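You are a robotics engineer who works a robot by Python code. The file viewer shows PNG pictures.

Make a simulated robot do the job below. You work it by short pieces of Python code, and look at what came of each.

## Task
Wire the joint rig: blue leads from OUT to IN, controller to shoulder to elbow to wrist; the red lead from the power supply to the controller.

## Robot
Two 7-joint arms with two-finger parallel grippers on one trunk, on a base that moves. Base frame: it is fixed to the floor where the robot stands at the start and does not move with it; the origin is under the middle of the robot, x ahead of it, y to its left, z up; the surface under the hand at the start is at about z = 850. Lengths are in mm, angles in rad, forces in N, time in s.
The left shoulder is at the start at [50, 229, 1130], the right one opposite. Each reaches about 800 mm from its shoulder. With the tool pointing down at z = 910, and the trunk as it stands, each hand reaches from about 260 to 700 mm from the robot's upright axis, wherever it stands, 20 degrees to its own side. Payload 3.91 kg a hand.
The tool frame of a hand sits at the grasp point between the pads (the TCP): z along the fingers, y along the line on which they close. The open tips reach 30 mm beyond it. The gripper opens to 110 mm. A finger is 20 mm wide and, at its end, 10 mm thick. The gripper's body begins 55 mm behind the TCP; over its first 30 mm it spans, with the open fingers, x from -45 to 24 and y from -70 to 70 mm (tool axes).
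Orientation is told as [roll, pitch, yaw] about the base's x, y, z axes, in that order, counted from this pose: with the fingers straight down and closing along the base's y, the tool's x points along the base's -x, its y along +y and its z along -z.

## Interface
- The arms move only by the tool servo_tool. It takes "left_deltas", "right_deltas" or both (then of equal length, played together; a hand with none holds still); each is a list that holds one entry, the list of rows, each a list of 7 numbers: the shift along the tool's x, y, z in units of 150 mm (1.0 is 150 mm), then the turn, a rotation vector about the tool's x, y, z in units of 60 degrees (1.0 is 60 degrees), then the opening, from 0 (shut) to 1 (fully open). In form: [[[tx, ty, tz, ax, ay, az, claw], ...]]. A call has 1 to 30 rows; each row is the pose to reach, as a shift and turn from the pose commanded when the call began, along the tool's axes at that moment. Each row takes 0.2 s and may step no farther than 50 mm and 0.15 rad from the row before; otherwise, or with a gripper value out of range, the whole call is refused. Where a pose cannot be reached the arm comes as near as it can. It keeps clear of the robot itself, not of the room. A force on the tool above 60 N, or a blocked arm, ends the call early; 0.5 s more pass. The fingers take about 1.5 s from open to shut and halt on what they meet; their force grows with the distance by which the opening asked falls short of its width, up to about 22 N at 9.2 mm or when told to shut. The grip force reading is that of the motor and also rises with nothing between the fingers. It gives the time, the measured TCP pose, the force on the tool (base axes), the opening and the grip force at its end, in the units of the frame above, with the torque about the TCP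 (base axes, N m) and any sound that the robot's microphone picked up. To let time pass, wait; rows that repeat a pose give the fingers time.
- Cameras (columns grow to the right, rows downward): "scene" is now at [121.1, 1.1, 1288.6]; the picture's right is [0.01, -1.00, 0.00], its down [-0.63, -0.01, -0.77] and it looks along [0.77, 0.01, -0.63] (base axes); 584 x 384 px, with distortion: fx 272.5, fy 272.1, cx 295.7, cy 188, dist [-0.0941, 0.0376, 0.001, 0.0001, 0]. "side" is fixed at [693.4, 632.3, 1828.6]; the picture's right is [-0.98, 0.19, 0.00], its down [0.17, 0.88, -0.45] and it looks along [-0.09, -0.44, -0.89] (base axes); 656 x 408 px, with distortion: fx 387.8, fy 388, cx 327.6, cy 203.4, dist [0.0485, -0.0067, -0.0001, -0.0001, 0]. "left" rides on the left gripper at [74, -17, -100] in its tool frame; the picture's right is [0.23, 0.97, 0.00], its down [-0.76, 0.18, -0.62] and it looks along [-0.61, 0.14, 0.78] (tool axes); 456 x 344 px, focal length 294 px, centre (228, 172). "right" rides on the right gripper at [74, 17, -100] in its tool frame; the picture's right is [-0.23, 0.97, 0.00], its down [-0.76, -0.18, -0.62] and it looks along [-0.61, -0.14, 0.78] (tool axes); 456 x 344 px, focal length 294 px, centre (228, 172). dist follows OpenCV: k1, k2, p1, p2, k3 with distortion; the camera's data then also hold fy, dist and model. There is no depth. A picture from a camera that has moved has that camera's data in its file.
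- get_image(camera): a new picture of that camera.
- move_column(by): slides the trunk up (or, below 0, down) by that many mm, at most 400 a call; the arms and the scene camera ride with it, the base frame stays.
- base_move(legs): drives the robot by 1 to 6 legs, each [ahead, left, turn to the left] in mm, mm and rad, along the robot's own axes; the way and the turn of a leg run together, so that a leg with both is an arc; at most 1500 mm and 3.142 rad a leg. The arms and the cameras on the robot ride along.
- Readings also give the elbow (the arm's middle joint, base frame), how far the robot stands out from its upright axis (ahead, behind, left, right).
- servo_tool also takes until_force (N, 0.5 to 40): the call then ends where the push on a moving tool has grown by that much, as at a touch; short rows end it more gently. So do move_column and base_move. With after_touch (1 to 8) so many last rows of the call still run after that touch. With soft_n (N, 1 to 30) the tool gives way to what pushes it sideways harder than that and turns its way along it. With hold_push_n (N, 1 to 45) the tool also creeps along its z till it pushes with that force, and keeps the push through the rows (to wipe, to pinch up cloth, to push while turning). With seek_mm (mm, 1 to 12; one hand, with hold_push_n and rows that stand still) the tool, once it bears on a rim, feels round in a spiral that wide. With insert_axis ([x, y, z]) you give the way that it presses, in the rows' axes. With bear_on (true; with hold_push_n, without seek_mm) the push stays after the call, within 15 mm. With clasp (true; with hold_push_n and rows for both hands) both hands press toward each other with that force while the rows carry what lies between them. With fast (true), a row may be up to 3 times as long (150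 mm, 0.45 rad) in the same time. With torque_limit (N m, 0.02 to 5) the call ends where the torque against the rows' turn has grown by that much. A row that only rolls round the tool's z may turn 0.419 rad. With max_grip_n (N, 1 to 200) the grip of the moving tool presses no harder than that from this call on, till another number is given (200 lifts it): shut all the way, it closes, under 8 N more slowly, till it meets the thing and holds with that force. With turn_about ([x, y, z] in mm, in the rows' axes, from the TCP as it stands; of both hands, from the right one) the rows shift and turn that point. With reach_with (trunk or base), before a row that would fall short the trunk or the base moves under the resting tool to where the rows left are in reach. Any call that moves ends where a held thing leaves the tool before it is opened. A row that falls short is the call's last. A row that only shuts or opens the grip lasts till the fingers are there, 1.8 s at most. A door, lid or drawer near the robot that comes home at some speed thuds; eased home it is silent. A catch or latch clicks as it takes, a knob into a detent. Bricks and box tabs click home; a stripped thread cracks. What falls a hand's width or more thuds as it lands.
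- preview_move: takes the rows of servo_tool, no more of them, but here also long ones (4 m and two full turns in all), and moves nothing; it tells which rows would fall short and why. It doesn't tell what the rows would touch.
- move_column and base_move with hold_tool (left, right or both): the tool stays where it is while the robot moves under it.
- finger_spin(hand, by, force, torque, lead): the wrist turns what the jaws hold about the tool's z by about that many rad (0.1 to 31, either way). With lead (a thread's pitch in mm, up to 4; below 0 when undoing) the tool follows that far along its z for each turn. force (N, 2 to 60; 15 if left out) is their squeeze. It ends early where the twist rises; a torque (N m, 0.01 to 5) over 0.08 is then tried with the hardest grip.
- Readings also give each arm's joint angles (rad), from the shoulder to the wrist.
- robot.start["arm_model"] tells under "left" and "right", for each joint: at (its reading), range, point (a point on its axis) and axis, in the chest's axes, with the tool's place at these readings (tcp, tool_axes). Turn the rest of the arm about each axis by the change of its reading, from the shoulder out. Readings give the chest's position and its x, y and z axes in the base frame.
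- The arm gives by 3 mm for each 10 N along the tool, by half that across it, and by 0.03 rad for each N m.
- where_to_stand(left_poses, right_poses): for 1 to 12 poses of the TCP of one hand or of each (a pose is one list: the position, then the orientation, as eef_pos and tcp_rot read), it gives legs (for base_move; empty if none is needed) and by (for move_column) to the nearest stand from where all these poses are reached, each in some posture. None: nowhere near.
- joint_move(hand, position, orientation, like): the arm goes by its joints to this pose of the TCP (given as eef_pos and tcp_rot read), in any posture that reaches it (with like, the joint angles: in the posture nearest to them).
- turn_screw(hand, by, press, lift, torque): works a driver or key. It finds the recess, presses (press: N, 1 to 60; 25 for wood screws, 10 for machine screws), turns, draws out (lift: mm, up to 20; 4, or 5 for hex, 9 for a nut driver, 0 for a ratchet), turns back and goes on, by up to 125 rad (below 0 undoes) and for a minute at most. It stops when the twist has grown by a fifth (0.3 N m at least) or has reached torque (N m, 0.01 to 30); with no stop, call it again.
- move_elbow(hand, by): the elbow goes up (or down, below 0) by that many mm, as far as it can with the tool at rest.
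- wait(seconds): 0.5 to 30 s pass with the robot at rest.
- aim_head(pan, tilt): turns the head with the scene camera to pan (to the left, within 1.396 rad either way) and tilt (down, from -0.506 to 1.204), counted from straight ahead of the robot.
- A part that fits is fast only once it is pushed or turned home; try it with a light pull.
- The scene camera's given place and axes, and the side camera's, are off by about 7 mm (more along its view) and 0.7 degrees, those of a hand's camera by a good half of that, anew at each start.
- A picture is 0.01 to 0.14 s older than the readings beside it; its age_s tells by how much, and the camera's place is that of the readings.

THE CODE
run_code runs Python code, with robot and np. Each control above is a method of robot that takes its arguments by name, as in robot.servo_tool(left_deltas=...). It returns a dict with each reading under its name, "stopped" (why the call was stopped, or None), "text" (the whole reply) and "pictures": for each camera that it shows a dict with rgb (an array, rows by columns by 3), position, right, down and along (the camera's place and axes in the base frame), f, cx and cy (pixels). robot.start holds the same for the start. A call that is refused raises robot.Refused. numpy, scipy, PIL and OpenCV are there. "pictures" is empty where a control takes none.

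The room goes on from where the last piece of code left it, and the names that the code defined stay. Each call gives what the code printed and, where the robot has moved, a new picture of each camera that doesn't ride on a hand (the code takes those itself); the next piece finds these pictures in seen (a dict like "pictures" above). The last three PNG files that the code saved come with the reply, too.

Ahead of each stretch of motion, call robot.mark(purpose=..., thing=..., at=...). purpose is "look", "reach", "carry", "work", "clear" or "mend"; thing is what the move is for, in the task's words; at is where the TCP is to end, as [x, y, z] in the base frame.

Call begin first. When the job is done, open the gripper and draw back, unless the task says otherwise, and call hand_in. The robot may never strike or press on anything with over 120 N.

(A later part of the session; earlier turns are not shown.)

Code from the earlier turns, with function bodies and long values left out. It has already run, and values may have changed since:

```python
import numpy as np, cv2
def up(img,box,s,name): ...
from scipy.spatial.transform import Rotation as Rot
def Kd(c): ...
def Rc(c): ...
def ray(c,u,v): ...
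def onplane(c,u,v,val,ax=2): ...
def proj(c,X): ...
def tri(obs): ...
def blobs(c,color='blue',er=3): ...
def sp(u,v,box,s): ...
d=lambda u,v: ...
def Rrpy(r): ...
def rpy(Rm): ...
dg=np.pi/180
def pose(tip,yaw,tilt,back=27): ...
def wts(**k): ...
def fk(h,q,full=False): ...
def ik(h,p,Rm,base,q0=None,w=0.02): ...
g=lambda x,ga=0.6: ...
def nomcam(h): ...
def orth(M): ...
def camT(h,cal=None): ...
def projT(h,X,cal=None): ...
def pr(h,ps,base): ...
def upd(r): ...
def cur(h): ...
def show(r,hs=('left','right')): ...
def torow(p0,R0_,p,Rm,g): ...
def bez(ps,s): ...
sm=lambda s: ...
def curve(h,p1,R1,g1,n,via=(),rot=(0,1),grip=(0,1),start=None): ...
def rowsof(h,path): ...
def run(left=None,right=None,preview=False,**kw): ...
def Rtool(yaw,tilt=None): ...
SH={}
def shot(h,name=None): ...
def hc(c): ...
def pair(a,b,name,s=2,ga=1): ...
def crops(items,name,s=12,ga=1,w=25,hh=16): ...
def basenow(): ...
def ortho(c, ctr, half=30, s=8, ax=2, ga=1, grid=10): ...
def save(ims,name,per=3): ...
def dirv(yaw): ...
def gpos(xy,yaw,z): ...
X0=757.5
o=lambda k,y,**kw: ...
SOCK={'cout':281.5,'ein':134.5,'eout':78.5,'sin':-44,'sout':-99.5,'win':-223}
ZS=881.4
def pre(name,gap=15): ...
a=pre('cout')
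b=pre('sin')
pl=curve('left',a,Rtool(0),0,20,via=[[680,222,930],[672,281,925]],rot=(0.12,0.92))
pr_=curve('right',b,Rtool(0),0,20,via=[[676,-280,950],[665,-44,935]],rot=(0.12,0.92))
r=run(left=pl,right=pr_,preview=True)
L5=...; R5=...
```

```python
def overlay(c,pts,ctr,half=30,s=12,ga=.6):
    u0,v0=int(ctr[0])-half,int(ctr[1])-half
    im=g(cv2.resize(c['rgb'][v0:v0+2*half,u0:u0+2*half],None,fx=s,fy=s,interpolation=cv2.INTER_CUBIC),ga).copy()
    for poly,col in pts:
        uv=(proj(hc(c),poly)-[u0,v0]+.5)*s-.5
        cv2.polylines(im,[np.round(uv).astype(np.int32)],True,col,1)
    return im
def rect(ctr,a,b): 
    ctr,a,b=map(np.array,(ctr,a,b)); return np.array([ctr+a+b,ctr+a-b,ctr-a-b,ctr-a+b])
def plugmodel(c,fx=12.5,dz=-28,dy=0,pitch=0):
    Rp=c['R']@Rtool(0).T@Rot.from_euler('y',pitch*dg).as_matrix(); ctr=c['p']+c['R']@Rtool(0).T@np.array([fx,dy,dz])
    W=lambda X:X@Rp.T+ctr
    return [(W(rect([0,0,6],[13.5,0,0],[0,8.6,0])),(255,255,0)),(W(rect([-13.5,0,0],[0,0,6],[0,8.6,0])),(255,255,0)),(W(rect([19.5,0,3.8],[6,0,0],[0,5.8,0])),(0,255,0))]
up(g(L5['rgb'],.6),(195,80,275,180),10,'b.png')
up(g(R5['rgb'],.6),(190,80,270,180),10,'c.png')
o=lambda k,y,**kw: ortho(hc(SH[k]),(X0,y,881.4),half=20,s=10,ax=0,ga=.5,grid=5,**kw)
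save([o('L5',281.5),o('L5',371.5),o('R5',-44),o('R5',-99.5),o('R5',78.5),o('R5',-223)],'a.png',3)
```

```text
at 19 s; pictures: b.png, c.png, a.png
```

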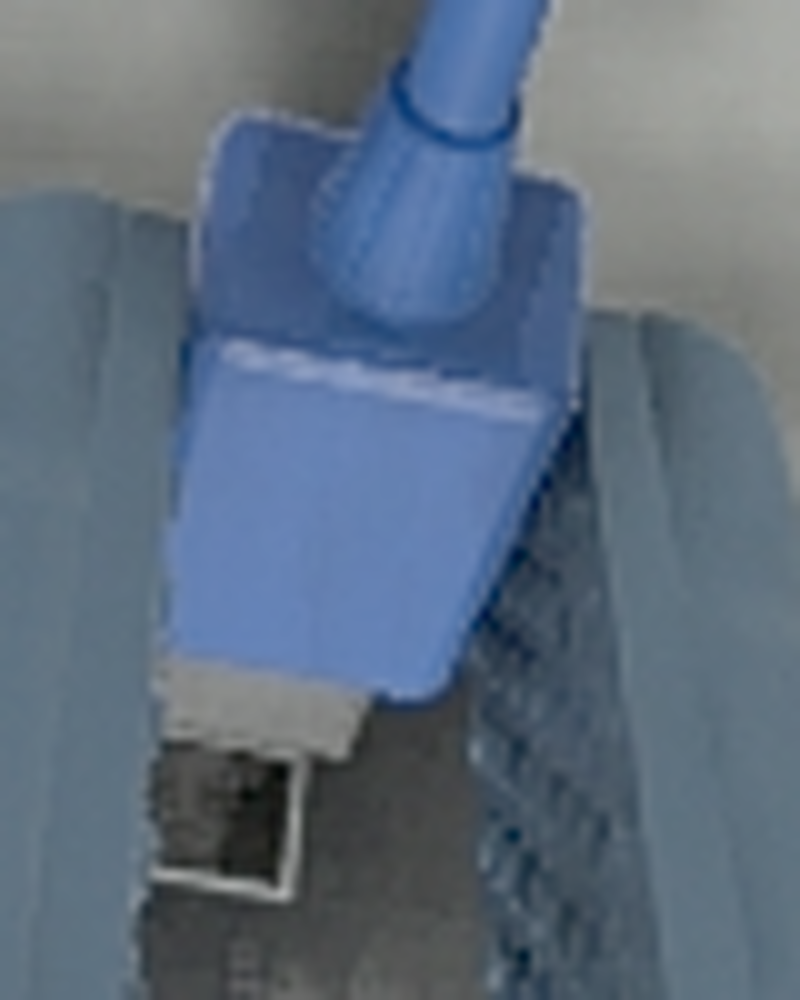

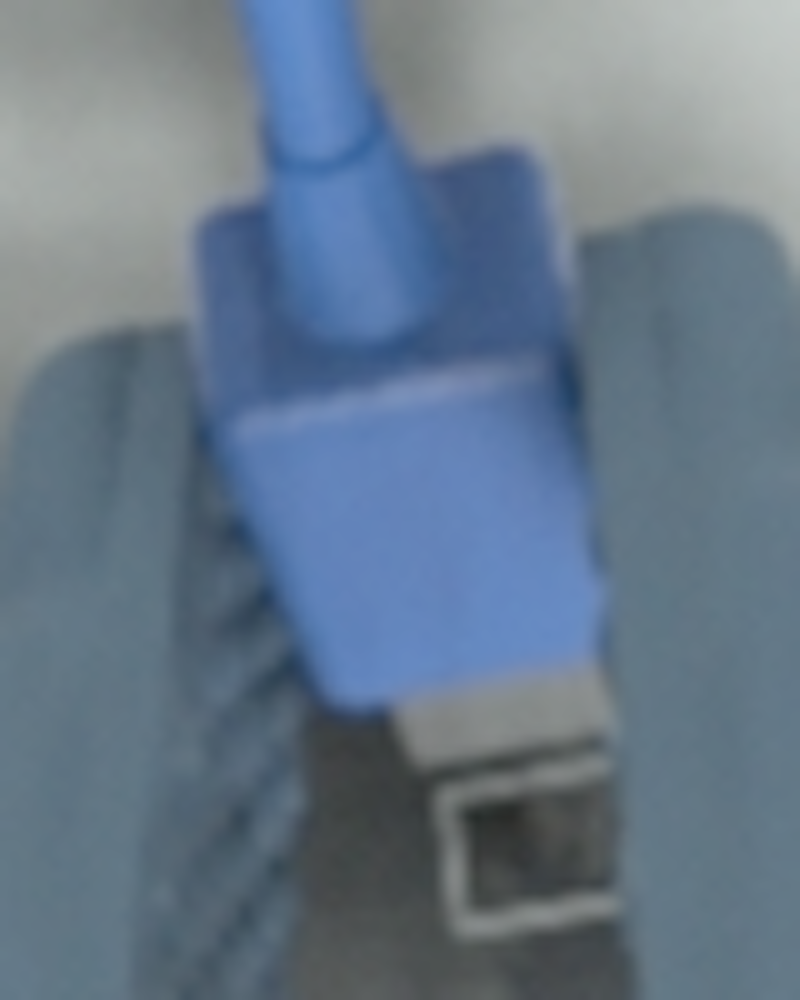

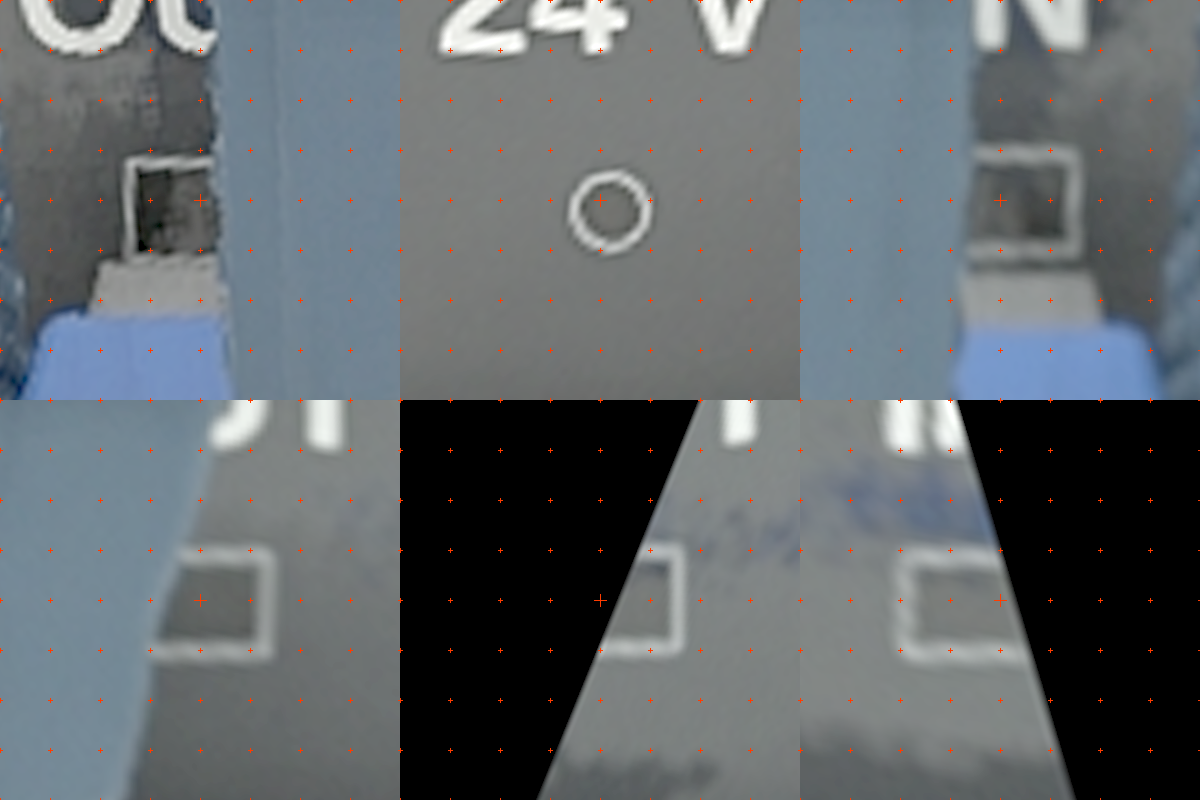

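```python
def P5(k,u,v,box,s=10): return sp(u,v,box,s)
def inhand(c,u,v,dz):
    # point on the level plane dz under the TCP, in the hand's level frame
    Rl=c['R']@Rtool(0).T; o,r=ray(hc(c),u,v); o=Rl.T@(o-c['p']); r=Rl.T@r
    return o+r*(dz-o[2])/r[2]
bl=(195,80);br=(190,80)
for dz in(-27,-28,-29):
    print('dz',dz)
    print(' L backtop',inhand(L5,*sp(195,333,bl,10),dz+6),inhand(L5,*sp(580,400,bl,10),dz+6),'backbot',inhand(L5,*sp(222,105,bl,10),dz-6),inhand(L5,*sp(590,182,bl,10),dz-6),'front',inhand(L5,*sp(445,708,bl,10),dz+6),'tip',inhand(L5,*sp(350,763,bl,10),dz+3.5))
    print(' R backtop',inhand(R5,*sp(200,430,br,10),dz+6),inhand(R5,*sp(578,352,br,10),dz+6),'backbot',inhand(R5,*sp(194,215,br,10),dz-6),inhand(R5,*sp(540,138,br,10),dz-6),'front',inhand(R5,*sp(330,722,br,10),dz+6),'tip',inhand(R5,*sp(416,775,br,10),dz+3.5))
print('socket L',onplane(hc(L5),*sp(284,892,bl,10),X0,0)+[0,-6.8,-4.85], 'bottom edge',onplane(hc(L5),162,110.8,X0,0),onplane(hc(L5),385,154.5,X0,0))
print('socket R',onplane(hc(R5),*sp(464,929,br,10),X0,0)+[0,6.8,-4.85],onplane(hc(R5),*sp(445,798,br,10),X0,0)+[0,6.8,4.85],'bottom edge',onplane(hc(R5),128,148.5,X0,0),onplane(hc(R5),283,117.7,X0,0))
save([overlay(L5,plugmodel(L5,13,-28),(232,130),45,8),overlay(R5,plugmodel(R5,13,-28),(232,130),45,8)],'a.png',2)
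```

```text
dz -27
 L backtop [ -1.26  -8.67 -21.  ] [ -2.17   8.42 -21.  ] backbot [ -2.23  -9.02 -33.  ] [ -2.48   8.09 -33.  ] front [ 25.34   9.09 -21.  ] tip [ 37.12   6.3  -23.5 ]
 R backtop [ -0.83  -9.15 -21.  ] [ -0.77   8.6  -21.  ] backbot [ -1.48  -8.42 -33.  ] [ -1.55   8.44 -33.  ] front [ 27.02  -9.33 -21.  ] tip [ 38.9   -6.64 -23.5 ]
dz -28
 L backtop [  0.04  -8.57 -22.  ] [ -0.89   8.74 -22.  ] backbot [ -1.11  -8.94 -34.  ] [ -1.37   8.36 -34.  ] front [ 26.97   9.41 -22.  ] tip [ 38.85   6.58 -24.5 ]
 R backtop [  0.5   -9.44 -22.  ] [  0.55   8.53 -22.  ] backbot [ -0.33  -8.67 -34.  ] [ -0.4    8.37 -34.  ] front [ 28.68  -9.62 -22.  ] tip [ 40.65  -6.89 -24.5 ]
dz -29
 L backtop [  1.33  -8.47 -23.  ] [  0.4    9.05 -23.  ] backbot [  0.    -8.86 -35.  ] [ -0.25   8.63 -35.  ] front [ 28.61   9.73 -23.  ] tip [ 40.58   6.85 -25.5 ]
 R backtop [  1.82  -9.72 -23.  ] [  1.88   8.46 -23.  ] backbot [  0.82  -8.91 -35.  ] [  0.74   8.31 -35.  ] front [ 30.34  -9.9  -23.  ] tip [ 42.41  -7.14 -25.5 ]
socket L [757.5  281.61 880.11] bottom edge [757.5  245.46 851.8 ] [757.5  403.96 850.8 ]
socket R [757.5  -44.4  881.16] [757.5  -44.62 881.42] bottom edge [ 757.5 -126.3  852. ] [757.5  -15.95 852.56]
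at 19 s; pictures: a.png
```

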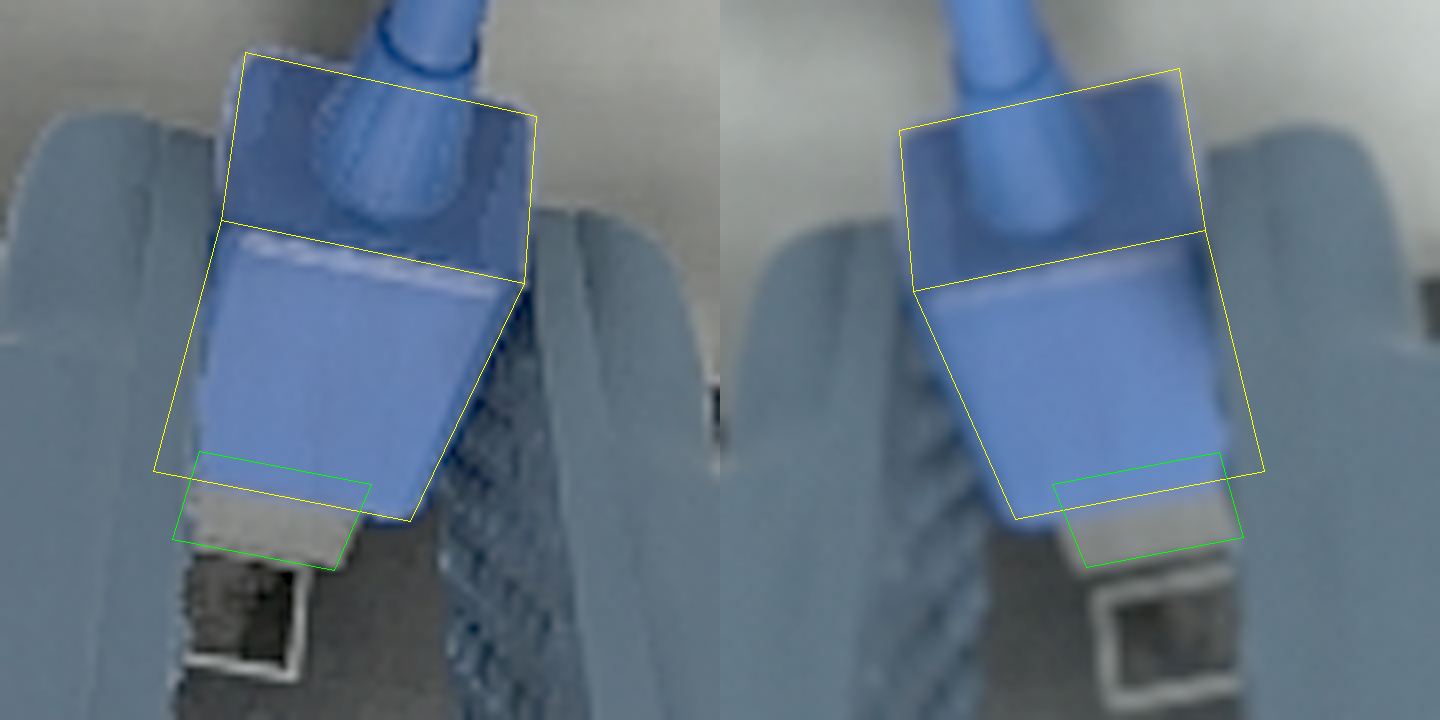

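```python
def feed(h,dy,dz,dx,gap,uf=5,Rn=None):
    p,Rm=cur(h); Rn=Rm if Rn is None else Rn
    xs=list(np.linspace(0,dx,int(np.ceil(dx/3.5))+1)[1:])
    path=[(p+np.array([x,dy*min(1,x/(gap*.5)),dz*min(1,x/(gap*.5))]),Rn,0) for x in xs]
    robot.mark(purpose='work',thing=THING,at=[float(x) for x in path[-1][0]])
    r=run(**{h:path},until_force=uf); print('moved',cur(h)[0]-p); return r
THING='plug of the first blue lead into controller OUT'
r=feed('left',-1.2,0,28,14.4)
L6=shot('left','L6'); up(g(L6['rgb'],.6),(150,60,330,200),7,'a.png')
```

```text
t 21.4 stopped: stopped in row 8 (left hand): the force on the tool changed by as much as was asked; the commanded pose now lies on the row's line, as far along as the tool got
  left [727.9, 281.6, 908.1] [  0.4  -25.1    0.06] F [1.0, 1.2, -0.5] T [0.0, -0.01, 0.02] w 16.7 gf 22.2 q [1.82, 0.778, -2.108, 1.51, -1.702, 0.901, -2.323]
  base [129.3, 1.8, 0.002] [131.7, 0.1, 1129.8]
  > left joints allow a turn about the tool's z of: [0.698, -5.411]
  > stopped in row 8 (left hand): the force on the tool changed by as much as was asked; the commanded pose now lies on the row's line, as far along as the tool got
moved [23.3 -0.8  0.3]
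at 21 s; pictures: scene, side, a.png
```

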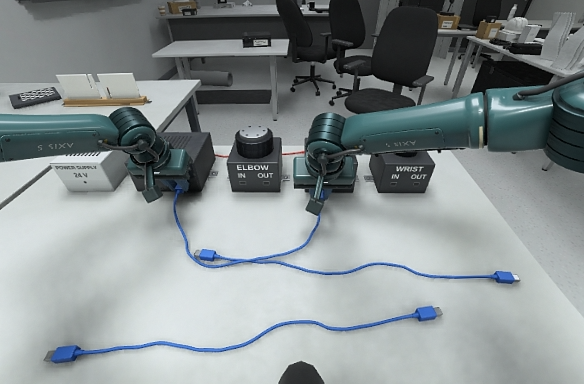

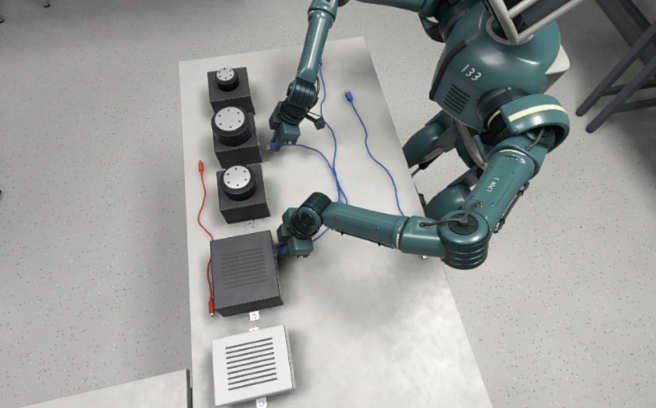

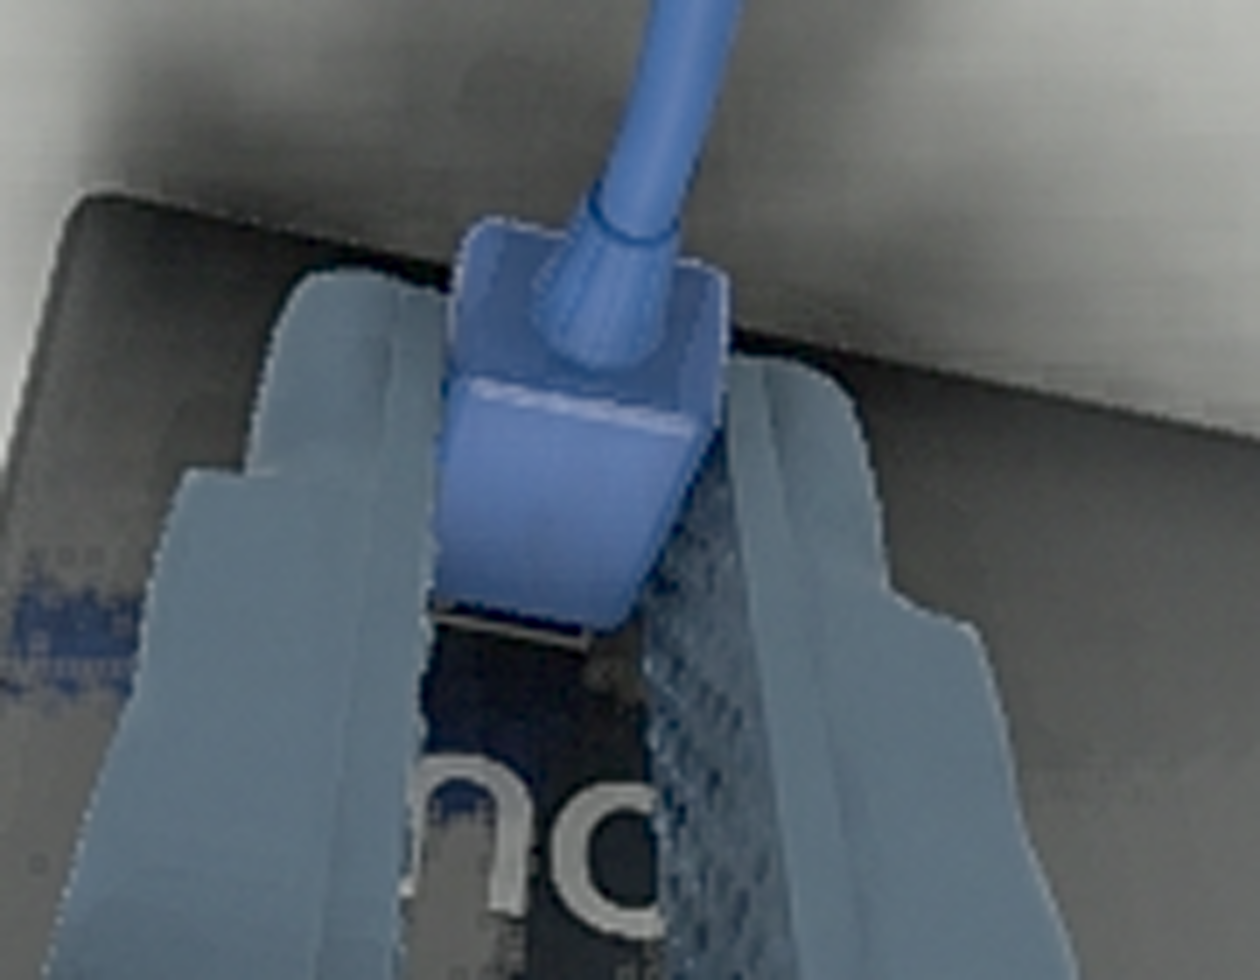

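```python
def press(h,N=16,n=6,**kw):
    p,Rm=cur(h); ax=[float(x) for x in Rm.T@np.array([1.,0,0])]
    robot.mark(purpose='work',thing=THING,at=[float(x) for x in p+[3,0,0]])
    r=run(**{h:[(p,Rm,0)]*n},hold_push_n=N,insert_axis=ax,**kw); print('moved',cur(h)[0]-p); return r
r=press('left')
L7=shot('left','L7'); up(g(L7['rgb'],.6),(150,60,330,200),7,'a.png')
```

```text
t 22.8 stopped: None
  left [733.6, 280.6, 908.7] [  0.57 -24.41   0.  ] F [-13.0, -0.1, 3.0] T [0.03, 0.2, 0.0] w 16.7 gf 22.0 q [1.806, 0.756, -2.098, 1.461, -1.667, 0.913, -2.363]
  base [129.1, 1.8, 0.002] [128.9, -0.5, 1129.0]
  > left_mean force: [-8.85, 1.13, 1.3]
  > right_mean force: [0.0, -0.09, -0.13]
  > left joints allow a turn about the tool's z of: [0.524, -5.411]
  > heard: snap
moved [ 5.7 -1.   0.6]
at 23 s; pictures: scene, side, a.png
```

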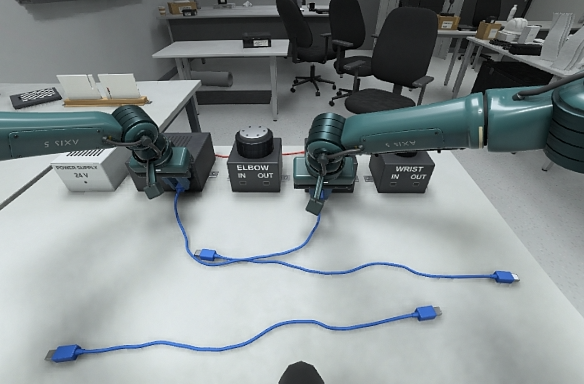

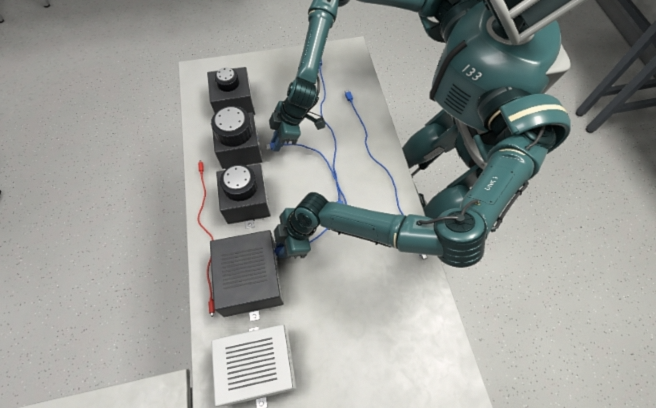

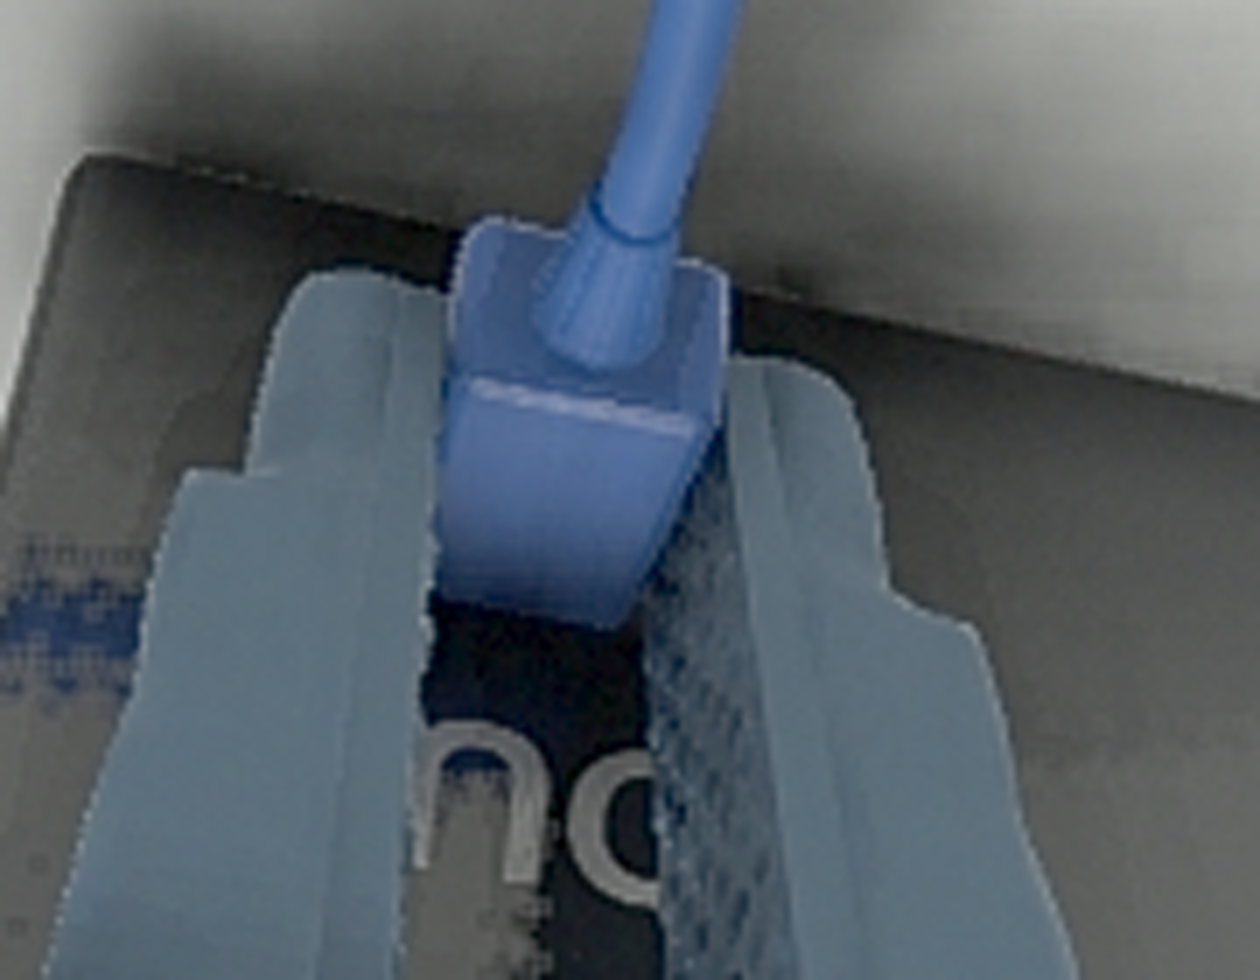

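```python
THING='plug of the first blue lead into shoulder IN'
p,Rm=cur('right'); print(p)
r=feed('right',0.4,1.4,28,14)
print(r['left_wrist_force'],r['left_eef_pos'])
R6=shot('right','R6'); up(g(R6['rgb'],.6),(140,60,320,200),7,'a.png')
```

```text
[702.  -45.2 906.3]
t 25.1 stopped: stopped in row 8 (right hand): the force on the tool changed by as much as was asked; the commanded pose now lies on the row's line, as far along as the tool got
  right [727.0, -45.8, 908.0] [ -0.06 -25.32   0.17] F [2.9, -0.2, 0.0] T [-0.03, -0.1, -0.02] w 16.8 gf 21.9 q [1.747, 0.222, -2.012, 1.342, -1.742, 1.037, -1.916]
  base [129.4, 1.8, 0.002] [130.6, 0.3, 1129.3]
  > right joints allow a turn about the tool's z of: [5.061, -1.047]
  > stopped in row 8 (right hand): the force on the tool changed by as much as was asked; the commanded pose now lies on the row's line, as far along as the tool got
moved [25.  -0.6  1.7]
[-3.4, 0.4, 3.1] [733.7, 280.6, 908.7]
at 25 s; pictures: scene, side, a.png
```

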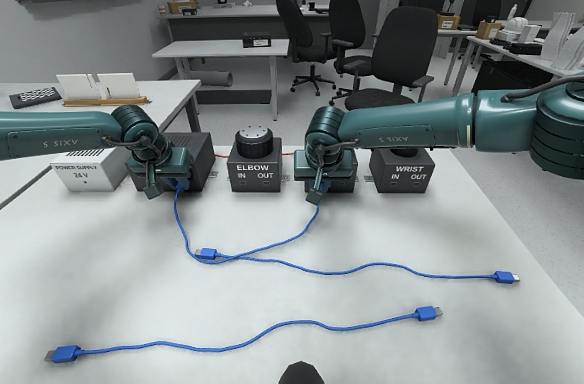

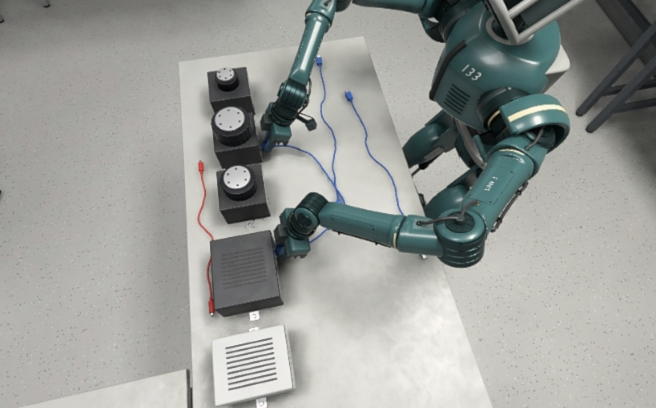

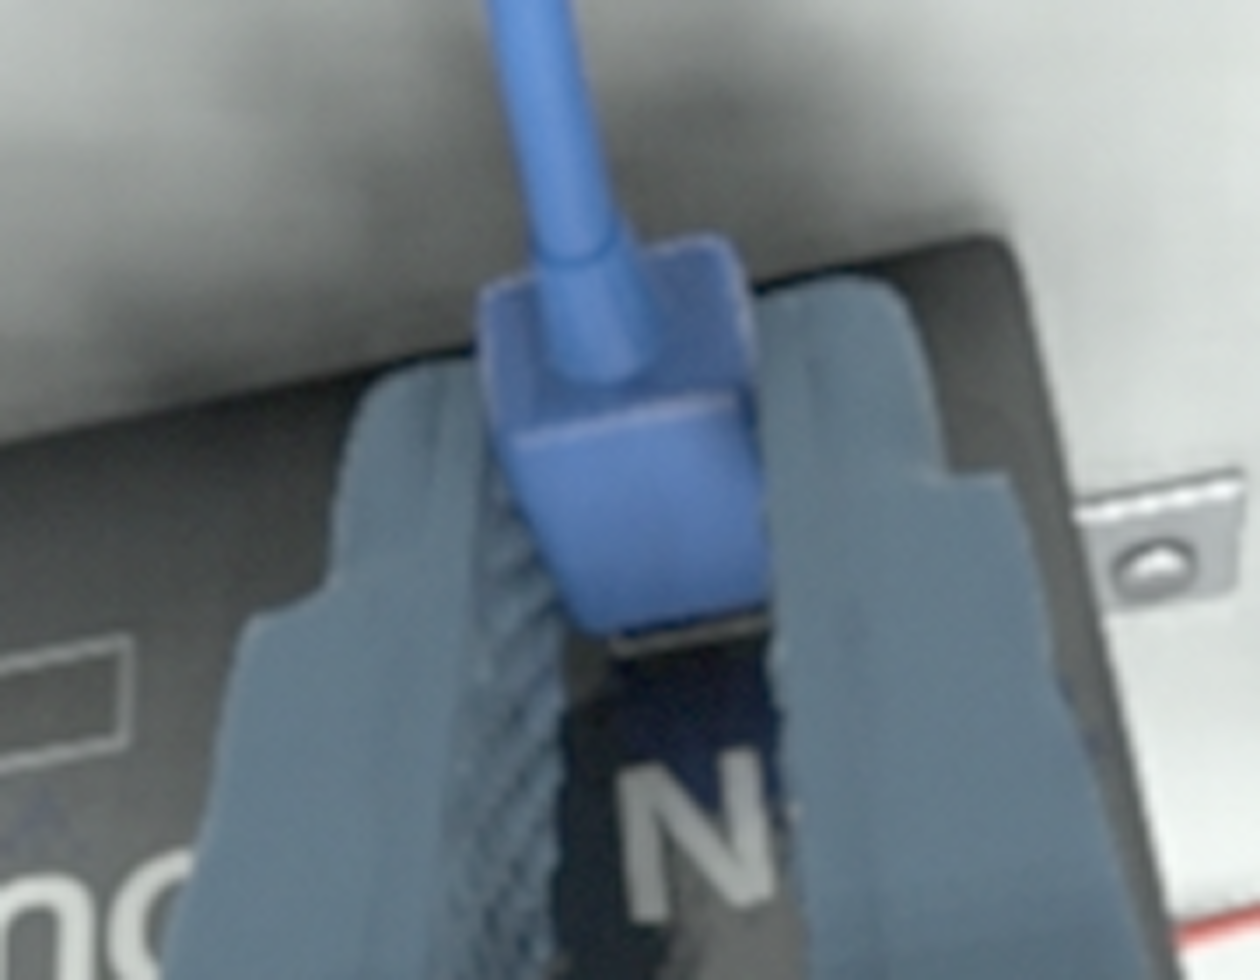

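```python
r=press('right')
R7=shot('right','R7')
def tug(hs,d=1.5):
    a={}
    for h in hs:
        p,Rm=cur(h); a[h]=[(p+[-d*.5,0,0],Rm,0),(p+[-d,0,0],Rm,0),(p+[-d,0,0],Rm,0)]
    robot.mark(purpose='work',thing='light pull on the plugged '+LEAD,at=[float(x) for x in a[hs[0]][-1][0]])
    return run(**a)
LEAD='first blue lead'
if 'snap' in r['text']:
    r=tug(['left','right'],1.6)
L8=shot('left','L8');R8=shot('right','R8')
def zoom(cs,name,box=(170,70,290,180),s=6,ga=.6):
    save([g(cv2.resize(c['rgb'][box[1]:box[3],box[0]:box[2]],None,fx=s,fy=s,interpolation=cv2.INTER_CUBIC),ga) for c in cs],name,2)
zoom([L7,R7,L8,R8],'a.png')
```

```text
t 26.6 stopped: None
  right [734.4, -45.5, 909.2] [ -0.52 -24.41   0.  ] F [-10.8, -3.9, 2.2] T [-0.07, 0.23, -0.09] w 16.8 gf 21.2 q [1.735, 0.201, -2.002, 1.281, -1.707, 1.051, -1.969]
  base [129.2, 1.8, 0.002] [129.6, -0.2, 1130.1]
  > left_mean force: [-1.17, 0.74, 0.65]
  > right_mean force: [-9.55, -3.19, 1.36]
  > right joints allow a turn about the tool's z of: [5.061, -1.047]
  > heard: snap
moved [7.4 0.3 1.2]
t 27.2 stopped: None
  left [733.5, 280.6, 908.5] [  0.57 -24.64   0.11] F [3.6, 0.8, -0.4] T [0.06, -0.1, 0.03] w 16.7 gf 22.2 q [1.808, 0.761, -2.098, 1.471, -1.679, 0.909, -2.351]
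  right [734.3, -45.5, 909.0] [ -0.57 -24.75   0.  ] F [-8.8, -3.1, 2.1] T [-0.08, 0.12, -0.15] w 16.8 gf 22.2 q [1.737, 0.202, -2.004, 1.29, -1.716, 1.049, -1.957]
  base [129.3, 1.8, 0.002] [130.9, -0.8, 1129.7]
  > left joints allow a turn about the tool's z of: [0.524, -5.411]
  > right joints allow a turn about the tool's z of: [5.061, -1.047]
at 27 s; pictures: scene, side, a.png
```

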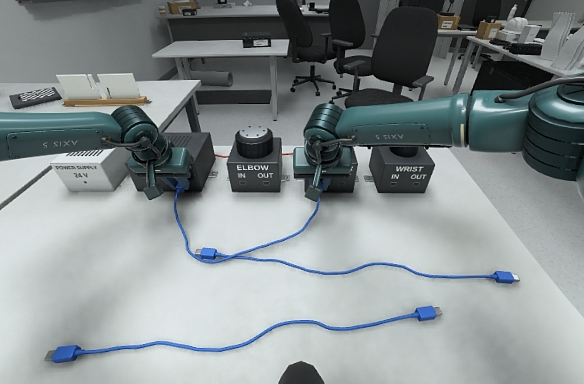

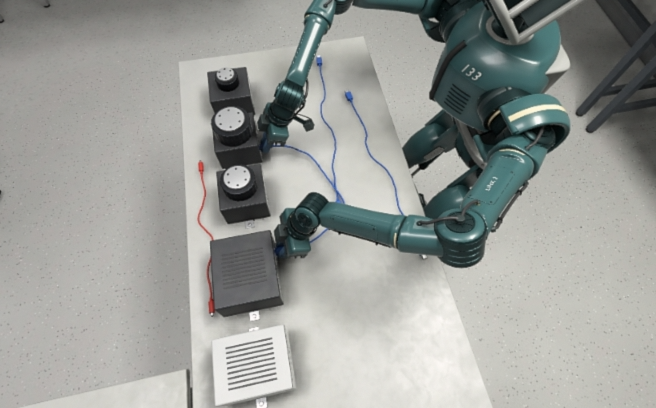

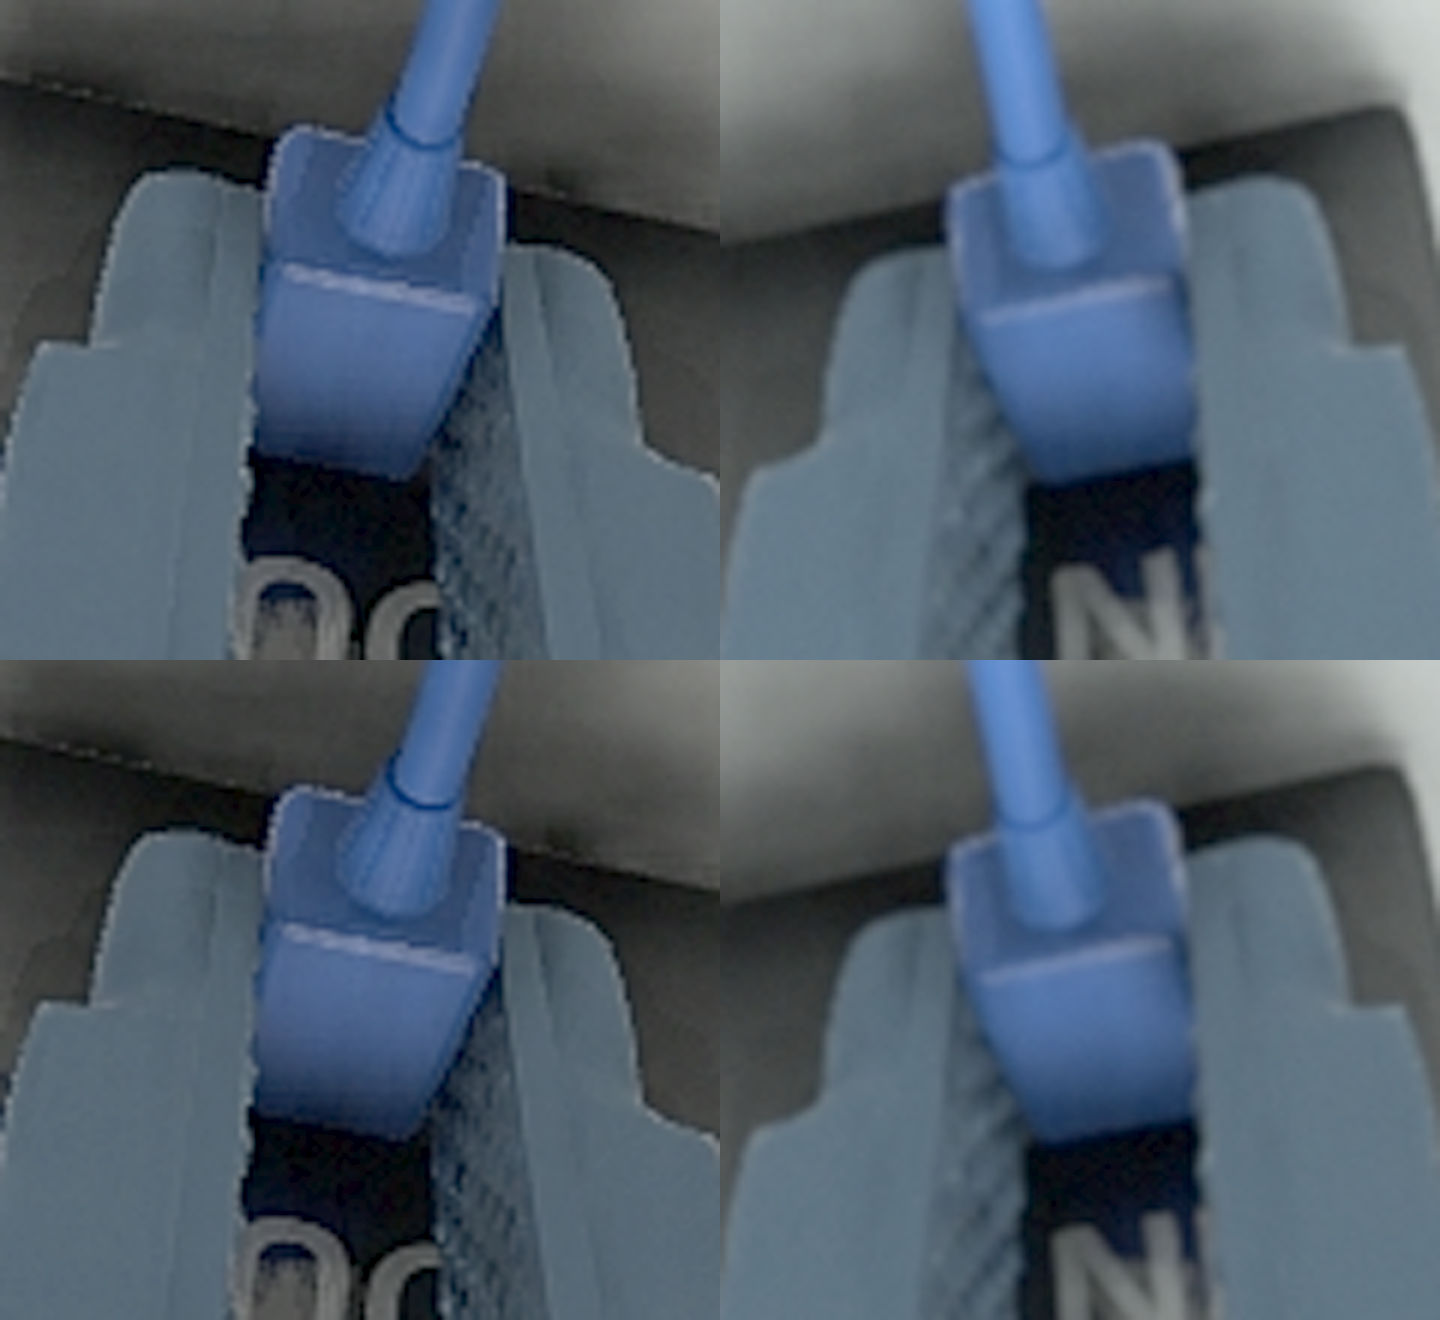

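```python
r=tug(['right'],2.3)
R9=shot('right','R9'); zoom([R8,R9],'a.png')
Sx=seen['scene']
save([ortho(Sx,(570,150,858),half=100,s=4,grid=20),ortho(seen['side'],(570,150,858),half=100,s=4,grid=20)],'b.png',2)
```

```text
t 27.9 stopped: None
  right [734.2, -45.5, 908.8] [ -0.4  -24.98   0.17] F [-3.1, -2.9, 2.5] T [-0.04, 0.02, -0.09] w 16.8 gf 22.3 q [1.738, 0.206, -2.005, 1.299, -1.723, 1.044, -1.95]
  base [129.2, 1.8, 0.002] [131.1, -0.8, 1129.6]
  > right joints allow a turn about the tool's z of: [5.061, -1.047]
at 28 s; pictures: scene, side, a.png, b.png
```

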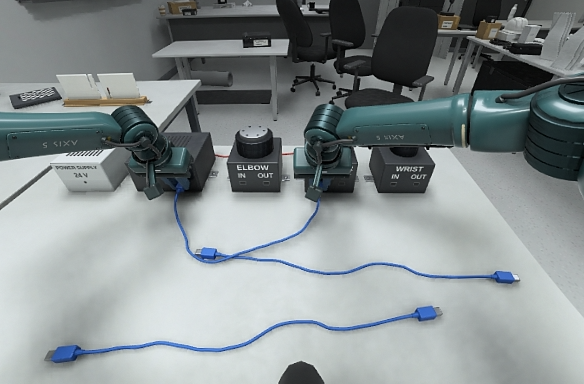

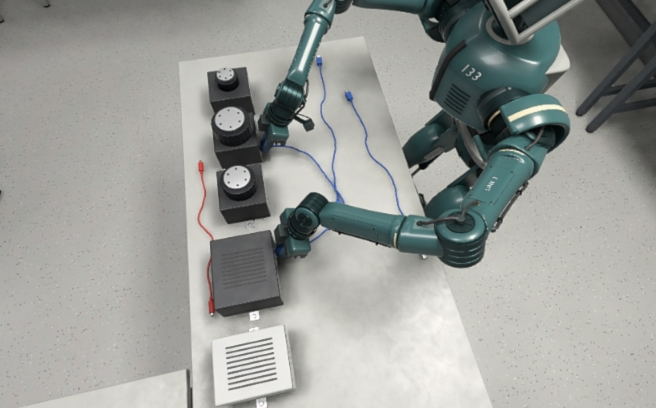

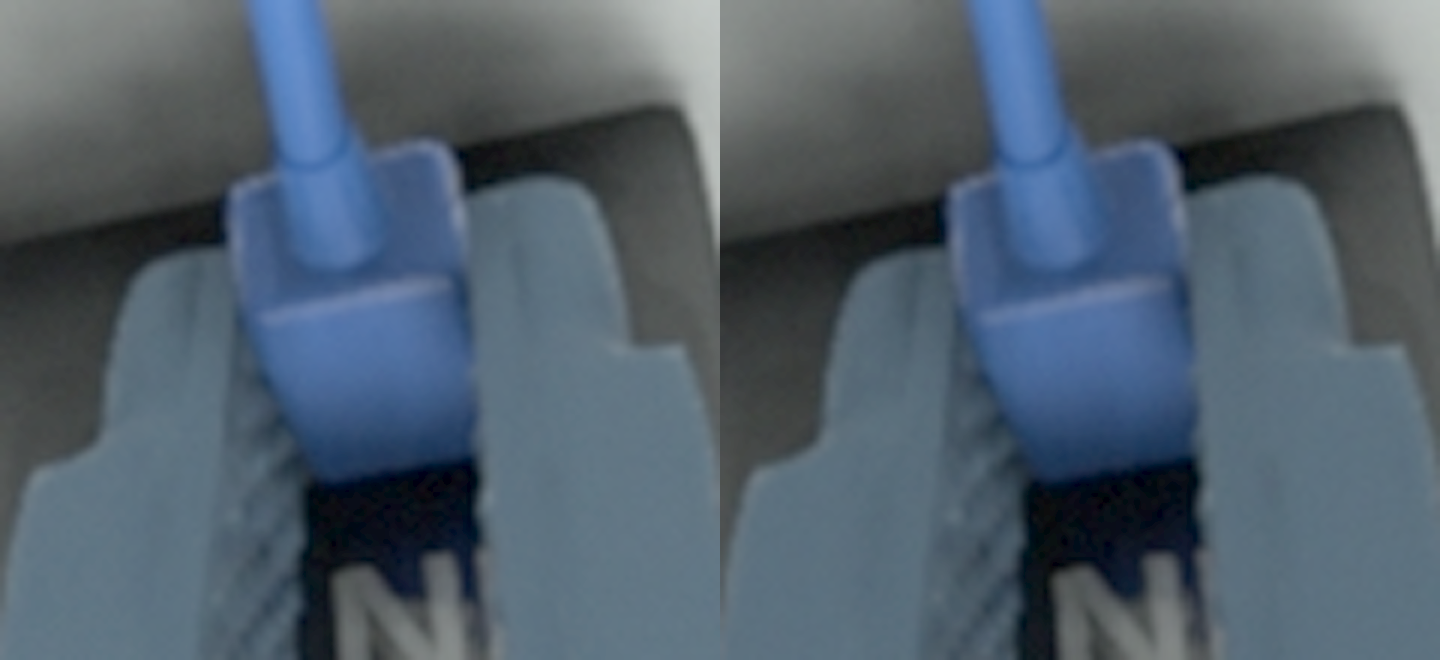

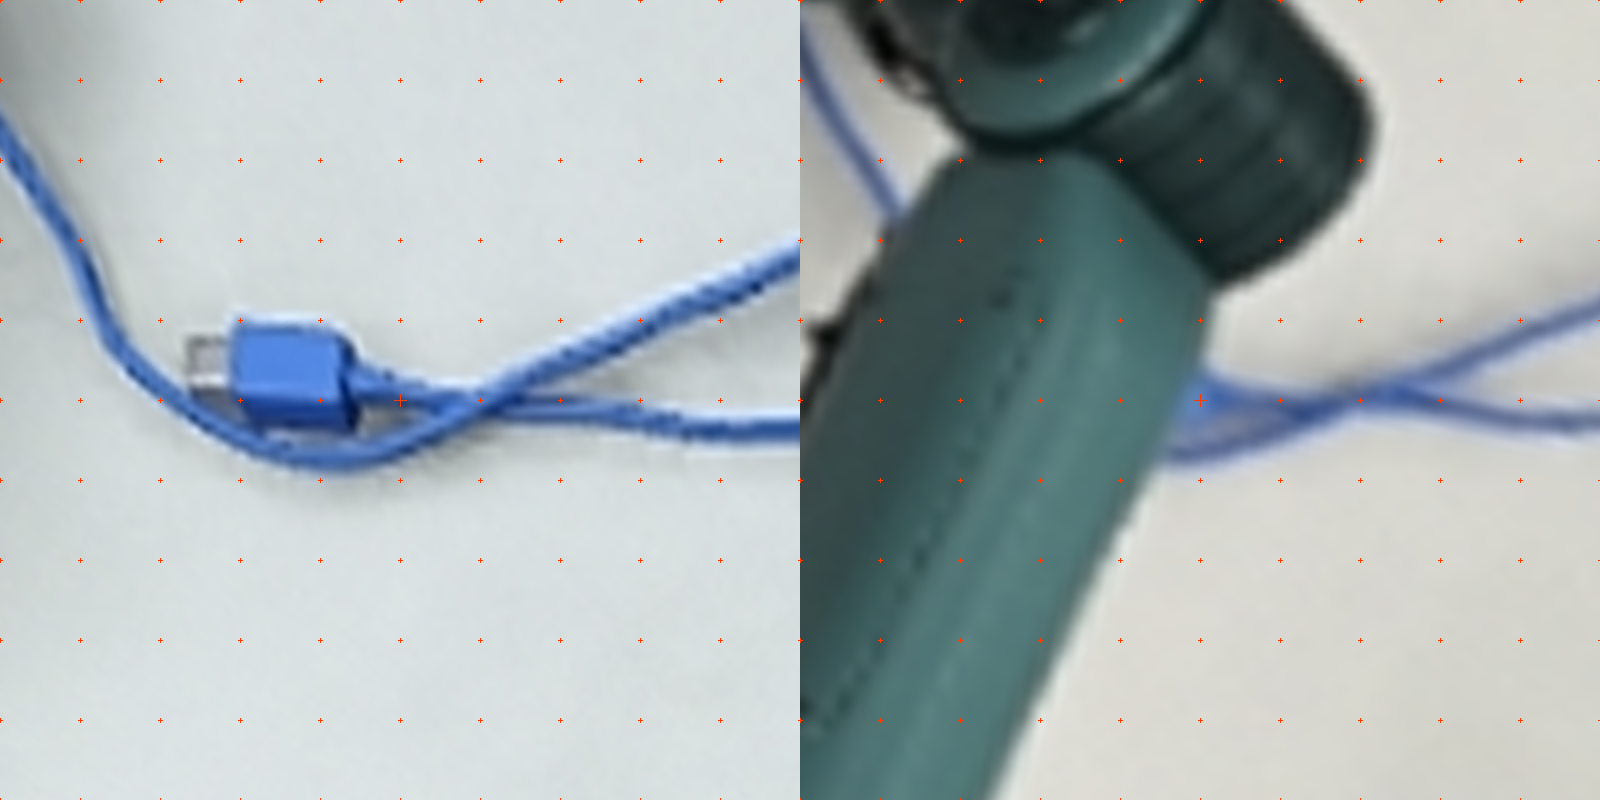

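```python
r=tug(['right'],2.6)
R10=shot('right','R10'); zoom([R8,R10],'a.png')
save([ortho(hc(SH[k]),(520,-375,861.5)) for k in('R1','R2','R3')]+[ortho(hc(SH[k]),(567,176,861.5)) for k in('L0','L1')]+[ortho(seen['scene'],(571,177,863))],'b.png')
```

```text
t 28.6 stopped: None
  right [734.1, -45.6, 908.7] [ -0.46 -25.15   0.06] F [1.8, -2.3, -0.1] T [-0.04, -0.04, -0.04] w 16.8 gf 21.8 q [1.74, 0.209, -2.007, 1.306, -1.73, 1.042, -1.943]
  base [129.3, 1.8, 0.002] [130.7, -0.5, 1129.6]
  > right joints allow a turn about the tool's z of: [5.061, -1.047]
at 29 s; pictures: scene, side, a.png, b.png
```

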